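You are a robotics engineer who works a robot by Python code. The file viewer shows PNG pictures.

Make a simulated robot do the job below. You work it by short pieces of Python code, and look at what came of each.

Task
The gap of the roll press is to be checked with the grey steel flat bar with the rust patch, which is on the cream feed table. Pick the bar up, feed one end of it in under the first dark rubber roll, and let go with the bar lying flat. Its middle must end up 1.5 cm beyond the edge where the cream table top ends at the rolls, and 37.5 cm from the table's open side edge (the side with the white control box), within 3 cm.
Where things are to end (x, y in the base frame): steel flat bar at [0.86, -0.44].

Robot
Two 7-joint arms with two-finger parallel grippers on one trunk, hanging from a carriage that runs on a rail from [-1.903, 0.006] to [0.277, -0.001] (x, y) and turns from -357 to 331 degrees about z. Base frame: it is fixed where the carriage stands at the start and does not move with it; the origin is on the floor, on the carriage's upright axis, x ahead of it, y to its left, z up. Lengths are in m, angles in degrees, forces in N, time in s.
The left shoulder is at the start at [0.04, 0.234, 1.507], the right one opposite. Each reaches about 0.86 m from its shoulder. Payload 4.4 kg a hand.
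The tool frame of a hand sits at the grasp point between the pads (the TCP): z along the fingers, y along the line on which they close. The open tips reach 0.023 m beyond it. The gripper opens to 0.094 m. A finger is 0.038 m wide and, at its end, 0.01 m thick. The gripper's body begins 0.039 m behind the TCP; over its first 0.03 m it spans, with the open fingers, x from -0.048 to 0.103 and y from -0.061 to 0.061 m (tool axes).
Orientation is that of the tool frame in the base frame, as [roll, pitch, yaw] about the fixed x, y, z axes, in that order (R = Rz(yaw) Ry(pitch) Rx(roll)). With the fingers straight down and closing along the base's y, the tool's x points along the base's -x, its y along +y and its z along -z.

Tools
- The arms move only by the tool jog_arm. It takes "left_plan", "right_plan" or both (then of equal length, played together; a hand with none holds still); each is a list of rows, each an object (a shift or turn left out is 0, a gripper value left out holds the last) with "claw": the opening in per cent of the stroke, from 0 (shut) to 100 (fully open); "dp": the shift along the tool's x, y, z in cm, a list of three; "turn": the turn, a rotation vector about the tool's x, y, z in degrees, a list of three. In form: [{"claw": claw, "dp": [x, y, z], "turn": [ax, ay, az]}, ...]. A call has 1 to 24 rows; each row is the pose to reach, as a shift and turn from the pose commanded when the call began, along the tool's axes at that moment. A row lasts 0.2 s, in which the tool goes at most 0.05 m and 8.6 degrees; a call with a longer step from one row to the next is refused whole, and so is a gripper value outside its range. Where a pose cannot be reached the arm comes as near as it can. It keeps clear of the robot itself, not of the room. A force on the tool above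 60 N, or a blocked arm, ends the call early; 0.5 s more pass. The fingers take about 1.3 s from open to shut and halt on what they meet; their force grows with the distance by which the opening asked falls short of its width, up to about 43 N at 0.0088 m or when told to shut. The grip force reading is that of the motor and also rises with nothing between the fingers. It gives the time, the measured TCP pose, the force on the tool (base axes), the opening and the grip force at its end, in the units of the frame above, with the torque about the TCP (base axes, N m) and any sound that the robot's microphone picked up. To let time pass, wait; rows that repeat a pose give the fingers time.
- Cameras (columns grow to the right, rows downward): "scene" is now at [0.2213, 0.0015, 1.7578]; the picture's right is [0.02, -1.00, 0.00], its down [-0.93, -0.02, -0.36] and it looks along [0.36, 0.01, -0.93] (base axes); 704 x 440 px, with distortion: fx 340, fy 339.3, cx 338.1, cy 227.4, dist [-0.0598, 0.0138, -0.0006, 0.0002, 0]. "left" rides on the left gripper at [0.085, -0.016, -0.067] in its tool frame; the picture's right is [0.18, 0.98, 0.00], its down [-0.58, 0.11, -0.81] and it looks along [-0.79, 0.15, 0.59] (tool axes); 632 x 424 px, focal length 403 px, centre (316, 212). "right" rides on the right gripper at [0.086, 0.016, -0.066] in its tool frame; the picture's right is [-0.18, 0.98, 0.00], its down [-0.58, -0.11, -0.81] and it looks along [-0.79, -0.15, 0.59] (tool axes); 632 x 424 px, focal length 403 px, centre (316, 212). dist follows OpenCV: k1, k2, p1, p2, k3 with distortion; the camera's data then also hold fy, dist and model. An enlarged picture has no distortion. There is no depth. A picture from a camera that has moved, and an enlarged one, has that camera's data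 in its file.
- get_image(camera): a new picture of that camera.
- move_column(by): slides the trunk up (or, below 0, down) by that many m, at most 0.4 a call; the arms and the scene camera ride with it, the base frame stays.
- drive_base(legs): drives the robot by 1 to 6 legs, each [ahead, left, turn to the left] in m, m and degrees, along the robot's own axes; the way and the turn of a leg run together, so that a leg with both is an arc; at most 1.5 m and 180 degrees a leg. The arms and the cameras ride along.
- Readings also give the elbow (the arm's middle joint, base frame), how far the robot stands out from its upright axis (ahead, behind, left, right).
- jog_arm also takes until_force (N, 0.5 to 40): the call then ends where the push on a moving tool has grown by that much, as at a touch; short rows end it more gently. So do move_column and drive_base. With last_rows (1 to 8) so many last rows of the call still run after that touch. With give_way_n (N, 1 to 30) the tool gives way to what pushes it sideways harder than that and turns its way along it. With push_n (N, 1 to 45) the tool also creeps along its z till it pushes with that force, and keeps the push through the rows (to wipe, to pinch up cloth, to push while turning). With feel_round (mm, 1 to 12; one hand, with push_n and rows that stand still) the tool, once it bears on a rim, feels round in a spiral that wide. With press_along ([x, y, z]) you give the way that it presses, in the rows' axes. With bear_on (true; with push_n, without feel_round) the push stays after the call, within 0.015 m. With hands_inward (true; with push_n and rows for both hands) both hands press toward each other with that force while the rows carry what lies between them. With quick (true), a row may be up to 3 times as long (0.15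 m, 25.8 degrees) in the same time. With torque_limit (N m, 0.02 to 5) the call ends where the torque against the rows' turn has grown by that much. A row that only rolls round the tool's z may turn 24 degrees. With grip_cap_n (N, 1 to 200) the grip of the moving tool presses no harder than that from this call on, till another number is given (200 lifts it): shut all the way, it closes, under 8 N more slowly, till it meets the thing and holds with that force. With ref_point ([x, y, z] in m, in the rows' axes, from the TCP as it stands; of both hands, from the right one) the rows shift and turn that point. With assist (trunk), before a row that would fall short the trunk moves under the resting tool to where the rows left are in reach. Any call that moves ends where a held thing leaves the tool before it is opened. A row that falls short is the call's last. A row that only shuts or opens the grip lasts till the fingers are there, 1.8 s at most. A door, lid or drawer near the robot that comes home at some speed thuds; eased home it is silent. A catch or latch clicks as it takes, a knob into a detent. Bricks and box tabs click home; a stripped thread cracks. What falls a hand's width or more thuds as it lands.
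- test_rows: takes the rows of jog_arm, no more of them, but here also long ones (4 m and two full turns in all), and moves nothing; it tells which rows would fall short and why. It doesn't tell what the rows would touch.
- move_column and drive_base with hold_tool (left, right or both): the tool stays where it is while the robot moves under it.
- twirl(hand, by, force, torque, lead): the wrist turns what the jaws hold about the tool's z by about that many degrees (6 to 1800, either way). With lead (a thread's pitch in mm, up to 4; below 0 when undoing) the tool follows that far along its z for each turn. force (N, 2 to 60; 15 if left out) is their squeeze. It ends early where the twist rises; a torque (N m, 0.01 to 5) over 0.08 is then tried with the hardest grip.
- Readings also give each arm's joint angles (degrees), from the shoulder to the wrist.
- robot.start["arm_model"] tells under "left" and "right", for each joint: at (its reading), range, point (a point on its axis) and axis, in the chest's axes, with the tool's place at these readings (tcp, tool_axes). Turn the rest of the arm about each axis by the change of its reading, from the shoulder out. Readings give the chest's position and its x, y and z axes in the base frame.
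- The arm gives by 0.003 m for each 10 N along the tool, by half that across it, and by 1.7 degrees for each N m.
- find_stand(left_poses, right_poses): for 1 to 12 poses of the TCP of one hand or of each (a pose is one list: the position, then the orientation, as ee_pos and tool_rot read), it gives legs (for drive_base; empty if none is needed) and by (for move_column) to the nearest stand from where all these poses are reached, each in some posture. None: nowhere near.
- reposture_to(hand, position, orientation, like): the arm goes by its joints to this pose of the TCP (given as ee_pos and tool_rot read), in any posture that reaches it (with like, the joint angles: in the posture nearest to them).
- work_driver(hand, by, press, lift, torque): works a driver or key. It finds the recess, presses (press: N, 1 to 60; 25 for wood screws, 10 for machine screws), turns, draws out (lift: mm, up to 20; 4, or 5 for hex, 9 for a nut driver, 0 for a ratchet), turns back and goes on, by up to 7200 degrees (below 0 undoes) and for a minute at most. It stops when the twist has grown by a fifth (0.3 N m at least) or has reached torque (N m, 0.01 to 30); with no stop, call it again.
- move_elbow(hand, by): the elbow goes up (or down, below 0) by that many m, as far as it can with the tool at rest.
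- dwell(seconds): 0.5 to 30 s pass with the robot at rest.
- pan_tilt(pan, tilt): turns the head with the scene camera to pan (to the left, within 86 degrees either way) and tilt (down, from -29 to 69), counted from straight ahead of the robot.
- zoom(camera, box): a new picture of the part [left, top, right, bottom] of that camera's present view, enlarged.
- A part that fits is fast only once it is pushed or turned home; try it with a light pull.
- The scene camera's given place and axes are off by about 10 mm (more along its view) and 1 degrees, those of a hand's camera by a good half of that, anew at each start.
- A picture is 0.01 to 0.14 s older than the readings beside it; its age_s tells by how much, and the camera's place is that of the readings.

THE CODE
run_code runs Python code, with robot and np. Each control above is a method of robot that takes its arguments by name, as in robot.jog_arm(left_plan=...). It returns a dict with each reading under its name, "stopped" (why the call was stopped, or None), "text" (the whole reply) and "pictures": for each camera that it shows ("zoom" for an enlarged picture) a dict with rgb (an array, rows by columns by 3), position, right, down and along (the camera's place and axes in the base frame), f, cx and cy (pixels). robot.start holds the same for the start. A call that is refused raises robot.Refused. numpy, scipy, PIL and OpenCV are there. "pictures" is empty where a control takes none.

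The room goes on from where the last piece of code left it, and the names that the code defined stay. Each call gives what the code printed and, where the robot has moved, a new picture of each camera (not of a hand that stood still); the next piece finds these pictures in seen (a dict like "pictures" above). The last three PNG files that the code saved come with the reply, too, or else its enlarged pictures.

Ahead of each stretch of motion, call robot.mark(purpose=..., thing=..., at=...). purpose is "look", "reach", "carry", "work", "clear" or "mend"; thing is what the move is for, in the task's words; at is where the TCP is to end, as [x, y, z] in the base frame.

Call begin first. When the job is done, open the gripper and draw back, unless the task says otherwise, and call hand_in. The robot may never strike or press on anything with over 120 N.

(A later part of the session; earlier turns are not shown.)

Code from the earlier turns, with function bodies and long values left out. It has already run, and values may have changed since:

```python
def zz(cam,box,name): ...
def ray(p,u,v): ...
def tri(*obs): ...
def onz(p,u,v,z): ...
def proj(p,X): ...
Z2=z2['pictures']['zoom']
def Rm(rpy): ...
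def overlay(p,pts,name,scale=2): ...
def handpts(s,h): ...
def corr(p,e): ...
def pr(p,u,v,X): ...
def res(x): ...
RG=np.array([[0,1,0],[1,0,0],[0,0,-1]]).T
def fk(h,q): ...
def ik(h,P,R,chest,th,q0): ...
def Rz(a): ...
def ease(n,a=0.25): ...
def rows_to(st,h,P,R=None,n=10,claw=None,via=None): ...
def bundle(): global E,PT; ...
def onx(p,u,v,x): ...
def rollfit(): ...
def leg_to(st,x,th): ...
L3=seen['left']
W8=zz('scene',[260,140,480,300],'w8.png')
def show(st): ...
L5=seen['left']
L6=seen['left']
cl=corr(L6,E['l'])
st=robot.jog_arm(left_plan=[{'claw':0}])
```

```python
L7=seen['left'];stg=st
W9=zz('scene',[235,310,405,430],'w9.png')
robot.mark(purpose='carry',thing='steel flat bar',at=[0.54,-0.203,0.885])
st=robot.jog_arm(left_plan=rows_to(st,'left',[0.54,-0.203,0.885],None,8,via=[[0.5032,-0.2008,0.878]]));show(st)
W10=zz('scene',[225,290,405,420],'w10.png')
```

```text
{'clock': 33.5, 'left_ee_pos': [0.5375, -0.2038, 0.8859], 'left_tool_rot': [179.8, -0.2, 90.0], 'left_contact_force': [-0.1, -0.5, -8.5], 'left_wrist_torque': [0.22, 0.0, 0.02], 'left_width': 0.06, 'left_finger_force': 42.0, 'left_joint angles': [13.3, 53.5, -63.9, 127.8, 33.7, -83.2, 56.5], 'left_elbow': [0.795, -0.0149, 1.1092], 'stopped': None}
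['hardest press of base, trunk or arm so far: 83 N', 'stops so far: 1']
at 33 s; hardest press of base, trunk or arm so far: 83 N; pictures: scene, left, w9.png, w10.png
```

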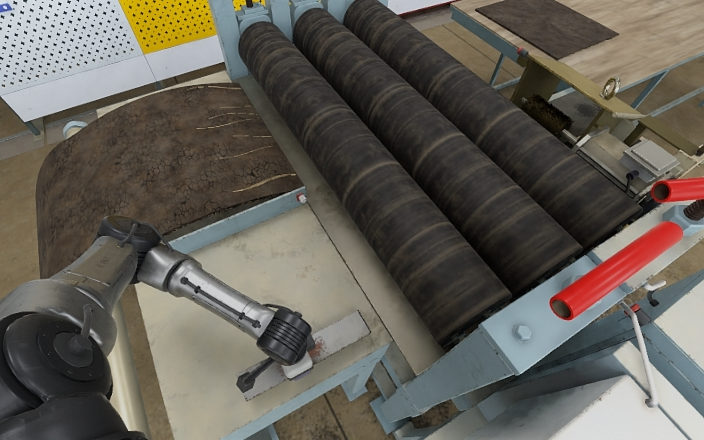

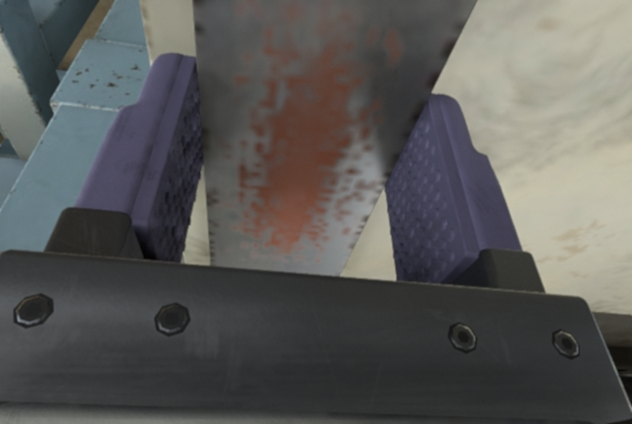

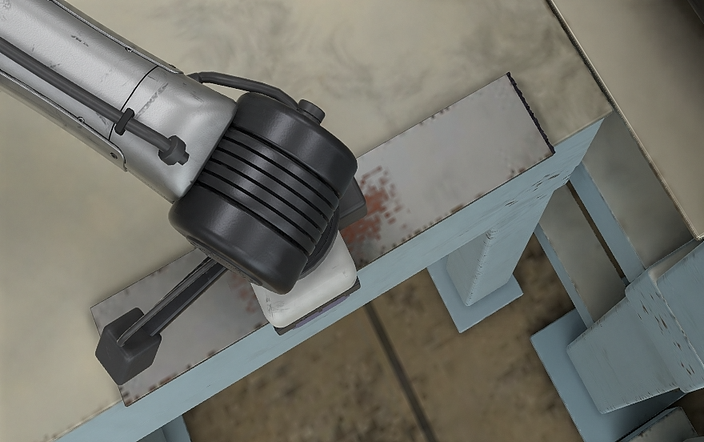

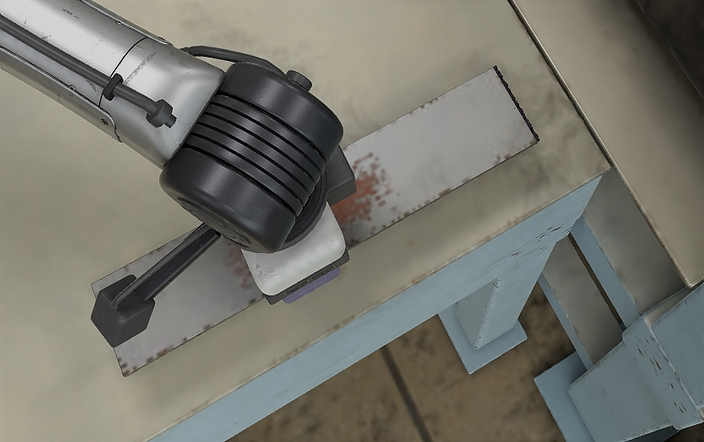

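```python
cw=corr(W8,E['s'])
b=onx(cw,159.5,159,0.939);print('knob base',b,'tip',onz(cw,169,169,b[2]))
print('tip tri',tri((cw,169,169),(corr(Z2,E['s']),396,114),(corr(L3,E['l']),626,147)))
print('fence top',onx(cw,171,131,0.942))
CP=rows_to(st,'left',[0.856,-0.262,0.842],None,18,via=[[0.70,-0.204,0.895],[0.856,-0.204,0.868]])
for r_ in CP: r_['turn']=[0,0,0]
FP=rows_to(st,'left',[0.856,-0.416,0.833],None,1)
print(robot.test_rows(left_plan=CP+FP)['text'])
q=np.array(st['left_joint angles'])
for P in ([.7,-.21,.88],[.856,-.262,.842],[.856,-.416,.833]):
    q,e,el=ik('left',P,RG,np.array(st['chest position']),-79.5,q);print(q.round(),round(e,1),el.round(3))
```

```text
knob base [ 0.939  -0.4069  0.8572] tip [ 0.9222 -0.41    0.8572]
tip tri (array([ 0.9192, -0.4094,  0.8607]), [0.0006, 0.0004, 0.0009])
fence top [ 0.942  -0.4247  0.8901]
every row is in reach
[ 13.  72. -60. 117.  49. -61.  39.] 0.0 [0.855 0.02  1.215]
[ 18.  69. -55.  85.  69. -55.   5.] 0.0 [ 8.490e-01 -1.000e-03  1.201e+00]
[ 39.  47. -57.  55.  67. -65.  -8.] 0.0 [ 0.789 -0.133  1.144]
at 33 s; hardest press of base, trunk or arm so far: 83 N; pictures: scene
```

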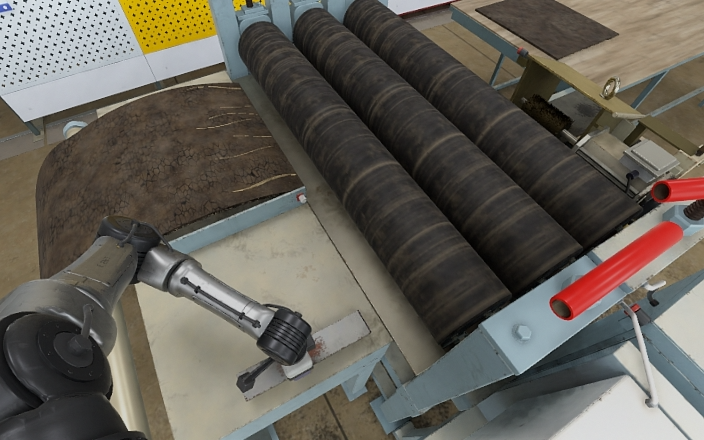

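```python
robot.mark(purpose='carry',thing='steel flat bar',at=[0.853,-0.262,0.844])
CP=rows_to(st,'left',[0.851,-0.262,0.845],None,18,via=[[0.70,-0.204,0.895],[0.851,-0.204,0.870]])
st=robot.jog_arm(left_plan=CP);show(st)
W11=zz('scene',[180,170,380,320],'w11.png')
```

```text
{'clock': 38.0, 'left_ee_pos': [0.8502, -0.2623, 0.8439], 'left_tool_rot': [179.9, -0.2, 90.0], 'left_contact_force': [1.2, -0.5, -7.6], 'left_wrist_torque': [0.2, -0.03, -0.02], 'left_width': 0.06, 'left_finger_force': 42.5, 'left_joint angles': [19.8, 69.1, -57.4, 86.0, 68.6, -54.6, 6.2], 'left_elbow': [0.8497, -0.0039, 1.2037], 'stopped': None}
['hardest press of base, trunk or arm so far: 83 N', 'stops so far: 1']
at 38 s; hardest press of base, trunk or arm so far: 83 N; pictures: scene, left, w11.png
```

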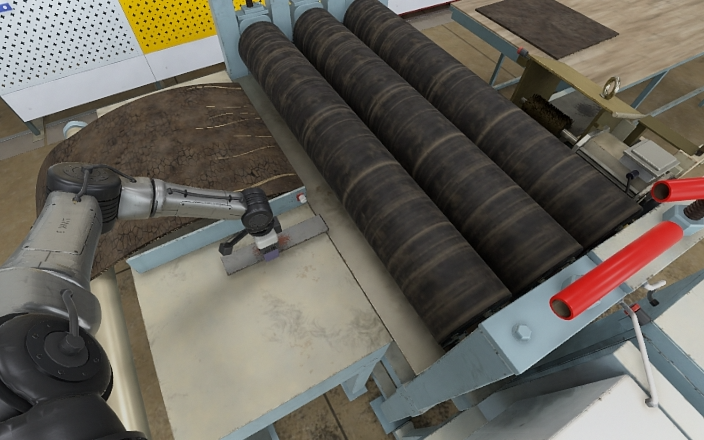

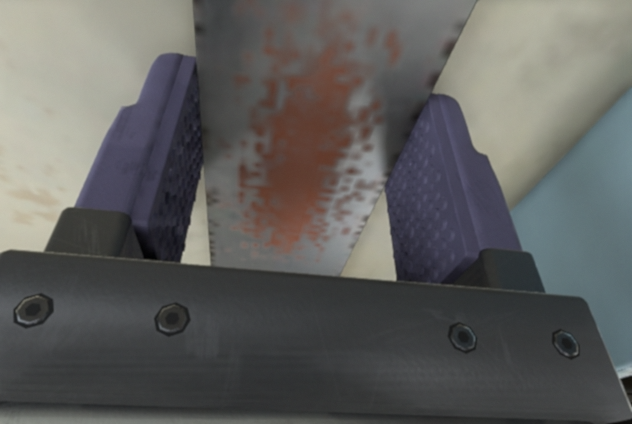

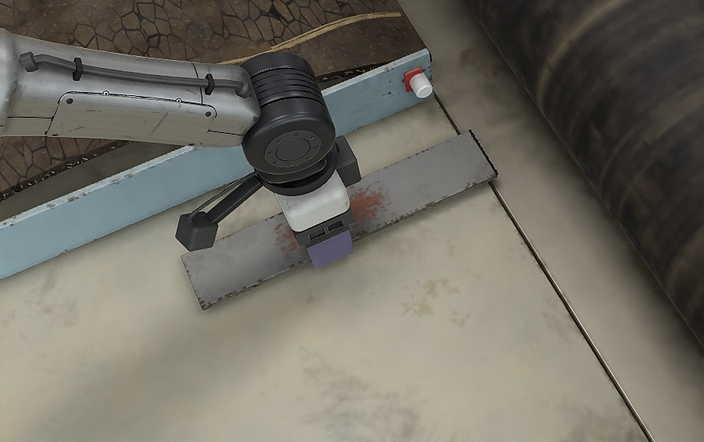

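```python
P0=np.array(st['left_ee_pos']);R0=Rm(st['left_tool_rot'])
rows=[]
for t in ease(24,0.12):
    k=min(1,t/0.35);k=k*k*(3-2*k)
    P=np.array([P0[0]+(0.853-P0[0])*k,P0[1]+(-0.416-P0[1])*t,P0[2]+(0.8378-P0[2])*k])
    rows.append({'dp':(RG.T@(P-P0)*100).round(3).tolist()})
robot.mark(purpose='carry',thing='steel flat bar, in under the first dark rubber roll',at=[0.853,-0.416,0.833])
st=robot.jog_arm(left_plan=rows,until_force=6);show(st)
W12=zz('scene',[230,145,410,280],'w12.png')
```

```text
{'clock': 44.8, 'left_ee_pos': [0.855, -0.4162, 0.8358], 'left_tool_rot': [179.9, -0.1, 89.9], 'left_contact_force': [-1.2, -0.3, -9.3], 'left_wrist_torque': [0.21, -0.02, 0.01], 'left_width': 0.06, 'left_finger_force': 43.4, 'left_joint angles': [38.4, 47.1, -56.2, 55.6, 66.3, -65.9, -7.4], 'left_elbow': [0.7908, -0.1315, 1.1451], 'stopped': None}
['hardest press of base, trunk or arm so far: 83 N', 'stops so far: 1']
at 45 s; hardest press of base, trunk or arm so far: 83 N; pictures: scene, left, w12.png
```

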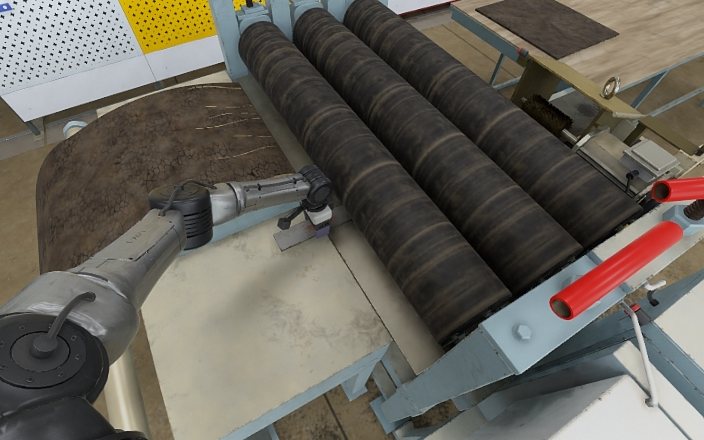

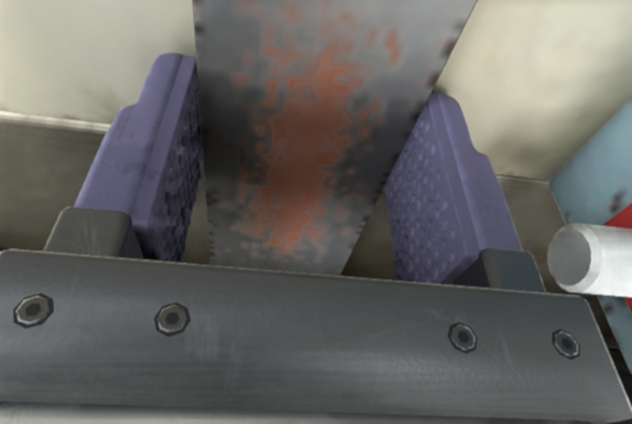

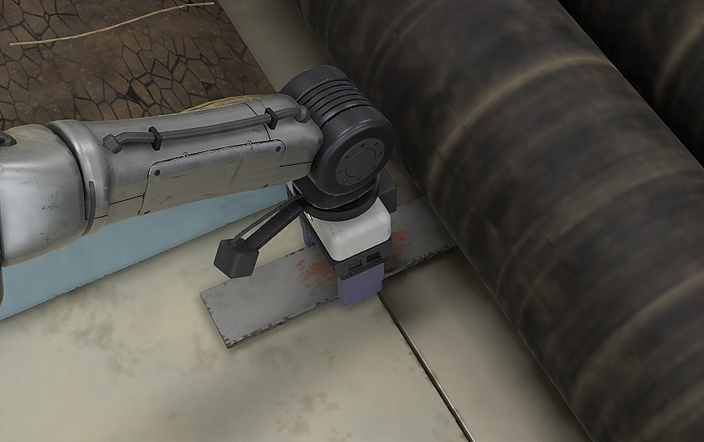

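```python
L8=seen['left'];cl=corr(L8,E['l']);c12=corr(W12,E['s'])
print('table edge',onz(cl,50,121,0.8103),onz(cl,520,178,0.8103))
print('knob tip',tri((cl,570,259),(cw,169,169),(corr(Z2,E['s']),396,114)),onz(cl,570,259,0.858),'finger outer',onz(cl,530,254,0.858))
print('rear corners',onz(c12,199,293,0.819),onz(c12,227,347,0.819))
robot.mark(purpose='carry',thing='steel flat bar',at=[0.855,-0.416,0.833])
st=robot.jog_arm(left_plan=[{'dp':[0,0,0.08*(i+1)]} for i in range(12)],until_force=7);show(st)
```

```text
table edge [ 0.7752 -0.4312  0.8103] [ 0.9362 -0.4315  0.8103]
knob tip (array([ 0.922 , -0.4104,  0.8572]), [0.0002, 0.0004, 0.0004]) [ 0.9205 -0.409   0.858 ] finger outer [ 0.9092 -0.4084  0.858 ]
rear corners [ 0.8834 -0.2912  0.819 ] [ 0.8226 -0.291   0.819 ]
{'clock': 46.8, 'left_ee_pos': [0.8548, -0.4141, 0.8339], 'left_tool_rot': [-179.9, 0.3, 89.7], 'left_contact_force': [-0.7, 0.4, -8.2], 'left_wrist_torque': [0.2, -0.05, 0.01], 'left_width': 0.06, 'left_finger_force': 42.4, 'left_joint angles': [38.1, 47.1, -56.0, 55.5, 66.3, -65.3, -7.7], 'left_elbow': [0.7889, -0.1274, 1.1434], 'stopped': "stopped in row 7 (left hand): the force on the tool changed by as much as was asked; the commanded pose now lies on the row's line, as far along as the tool got"}
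['hardest press of base, trunk or arm so far: 83 N', 'stops so far: 1', "stopped in row 7 (left hand): the force on the tool changed by as much as was asked; the commanded pose now lies on the row's line, as far along as the tool got"]
at 47 s; hardest press of base, trunk or arm so far: 83 N; pictures: scene
```

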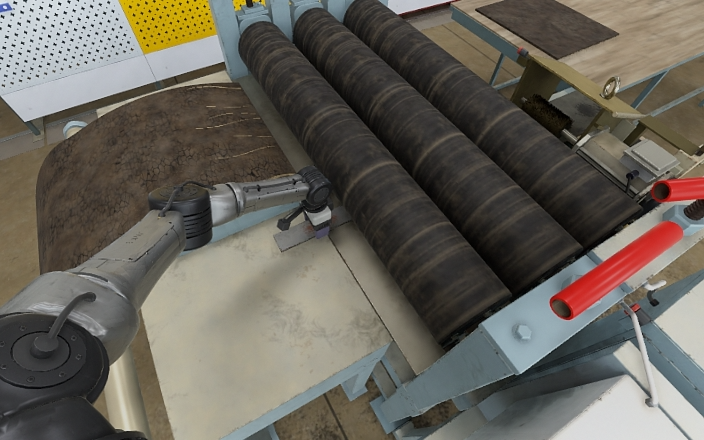

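```python
st=robot.jog_arm(left_plan=[{'dp':[-0.2,0,0.0]},{'dp':[-0.35,0,0.06]},{'dp':[-0.35,0,0.18]}]);show(st)
if st['stopped'] is None and st['left_ee_pos'][2]<0.8345:
    robot.mark(purpose='clear',thing='steel flat bar',at=[0.83,-0.33,0.97])
    st=robot.jog_arm(left_plan=[{'claw':73}]);show(st)
```

```text
{'clock': 47.7, 'left_ee_pos': [0.8541, -0.4196, 0.8344], 'left_tool_rot': [-179.8, 0.3, 89.8], 'left_contact_force': [-1.1, -0.6, -5.4], 'left_wrist_torque': [0.25, 0.02, 0.07], 'left_width': 0.06, 'left_finger_force': 43.1, 'left_joint angles': [38.6, 46.4, -56.0, 54.3, 66.3, -65.4, -8.2], 'left_elbow': [0.7835, -0.1342, 1.1388], 'stopped': None}
['hardest press of base, trunk or arm so far: 83 N', 'stops so far: 1']
{'clock': 49.1, 'left_ee_pos': [0.853, -0.4204, 0.8333], 'left_tool_rot': [179.8, 0.0, 89.8], 'left_contact_force': [-0.9, 0.0, 0.3], 'left_wrist_torque': [-0.02, 0.02, 0.01], 'left_width': 0.0687, 'left_finger_force': 0.0, 'left_joint angles': [38.8, 46.0, -56.2, 53.9, 66.0, -65.6, -8.1], 'left_elbow': [0.7877, -0.1341, 1.1402], 'stopped': None}
['hardest press of base, trunk or arm so far: 83 N', 'stops so far: 1']
at 49 s; hardest press of base, trunk or arm so far: 83 N; pictures: scene, left
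```

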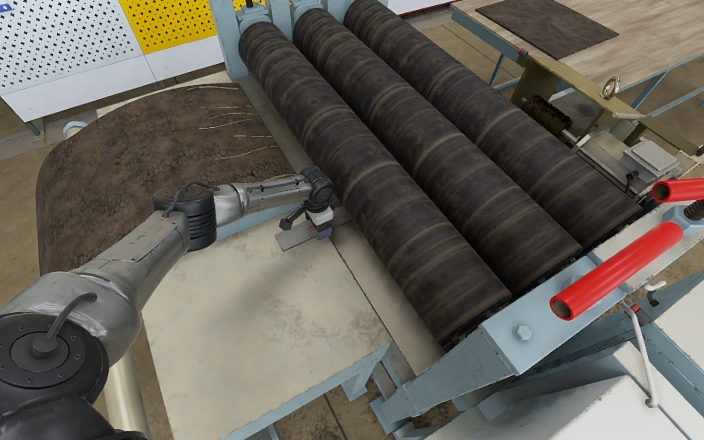

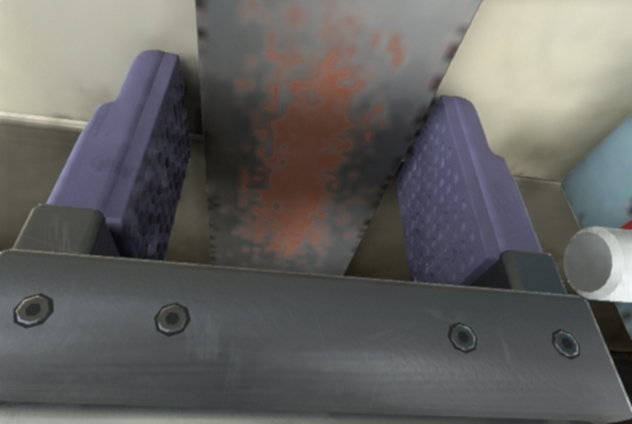

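```python
END=[0.80,-0.23,0.99]
rows=rows_to(st,'left',END,None,13,via=[[0.853,-0.41,0.90],[0.853,-0.35,0.96]])
for r_ in rows[8:]: r_['claw']=100
t=robot.test_rows(left_plan=rows)['text'];print(t)
if 'every row' in t:
    robot.mark(purpose='clear',thing='steel flat bar',at=END)
    st=robot.jog_arm(left_plan=rows);show(st)
    W13=zz('scene',[250,170,390,275],'w13.png')
```

```text
every row is in reach
{'clock': 52.2, 'left_ee_pos': [0.8001, -0.2309, 0.9906], 'left_tool_rot': [-179.9, -0.1, 89.7], 'left_contact_force': [-0.2, -0.3, 0.3], 'left_wrist_torque': [0.01, -0.02, -0.05], 'left_width': 0.0935, 'left_finger_force': 0.0, 'left_joint angles': [19.7, 88.0, -53.4, 116.2, 71.8, -61.4, 21.4], 'left_elbow': [0.8784, 0.0433, 1.3173], 'stopped': None}
['hardest press of base, trunk or arm so far: 83 N', 'stops so far: 1']
at 52 s; hardest press of base, trunk or arm so far: 83 N; pictures: scene, left, w13.png
```

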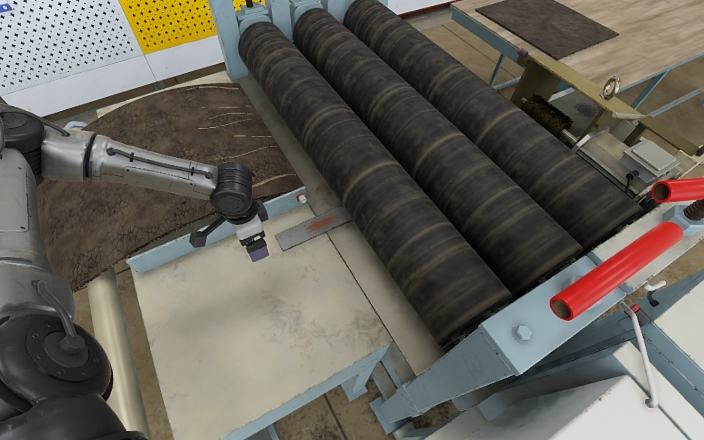

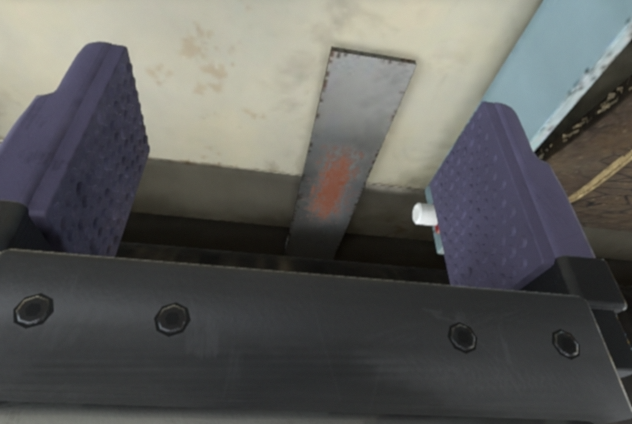

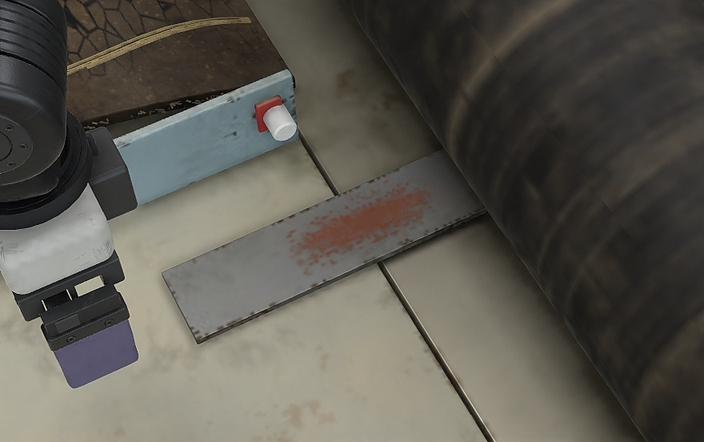

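```python
cl=corr(seen['left'],E['l']);c13=corr(W13,E['s'])
a=tri((cl,331,50),(c13,196,340));b=tri((cl,416,64),(c13,161,272));print(a,b)
a,b=a[0],b[0];z=(a[2]+b[2])/2
def plane(p,u1,u2): n=np.cross(ray(p,*u1)[1],ray(p,*u2)[1]);return n/np.linalg.norm(n)
d=np.cross(plane(cl,(416,64),(333,257)),plane(c13,(161,272),(443,150)));d/=np.linalg.norm(d);d*=-np.sign(d[1])
mid=(a+b)/2+0.15*d;edge=onz(c13,378,263,0.811)
print('dir',d.round(3),'tilt',np.degrees(np.arcsin(d[2])).round(1),'mid',mid.round(4),'beyond edge',round(edge[1]-mid[1],4),'from side',round(mid[0]-PT['TC'][0],4))
```

```text
(array([ 0.8245, -0.2953,  0.8145]), [0.0004, 0.0004]) (array([ 0.8849, -0.2961,  0.8135]), [0.0002, 0.0002])
dir [-0.004 -1.    -0.009] tilt -0.5 mid [ 0.8541 -0.4457  0.8127] beyond edge 0.0161 from side 0.3793
at 52 s; hardest press of base, trunk or arm so far: 83 N; pictures: none, as the robot has not moved
```

Request:
hand_in()

```text
Handed in.
```

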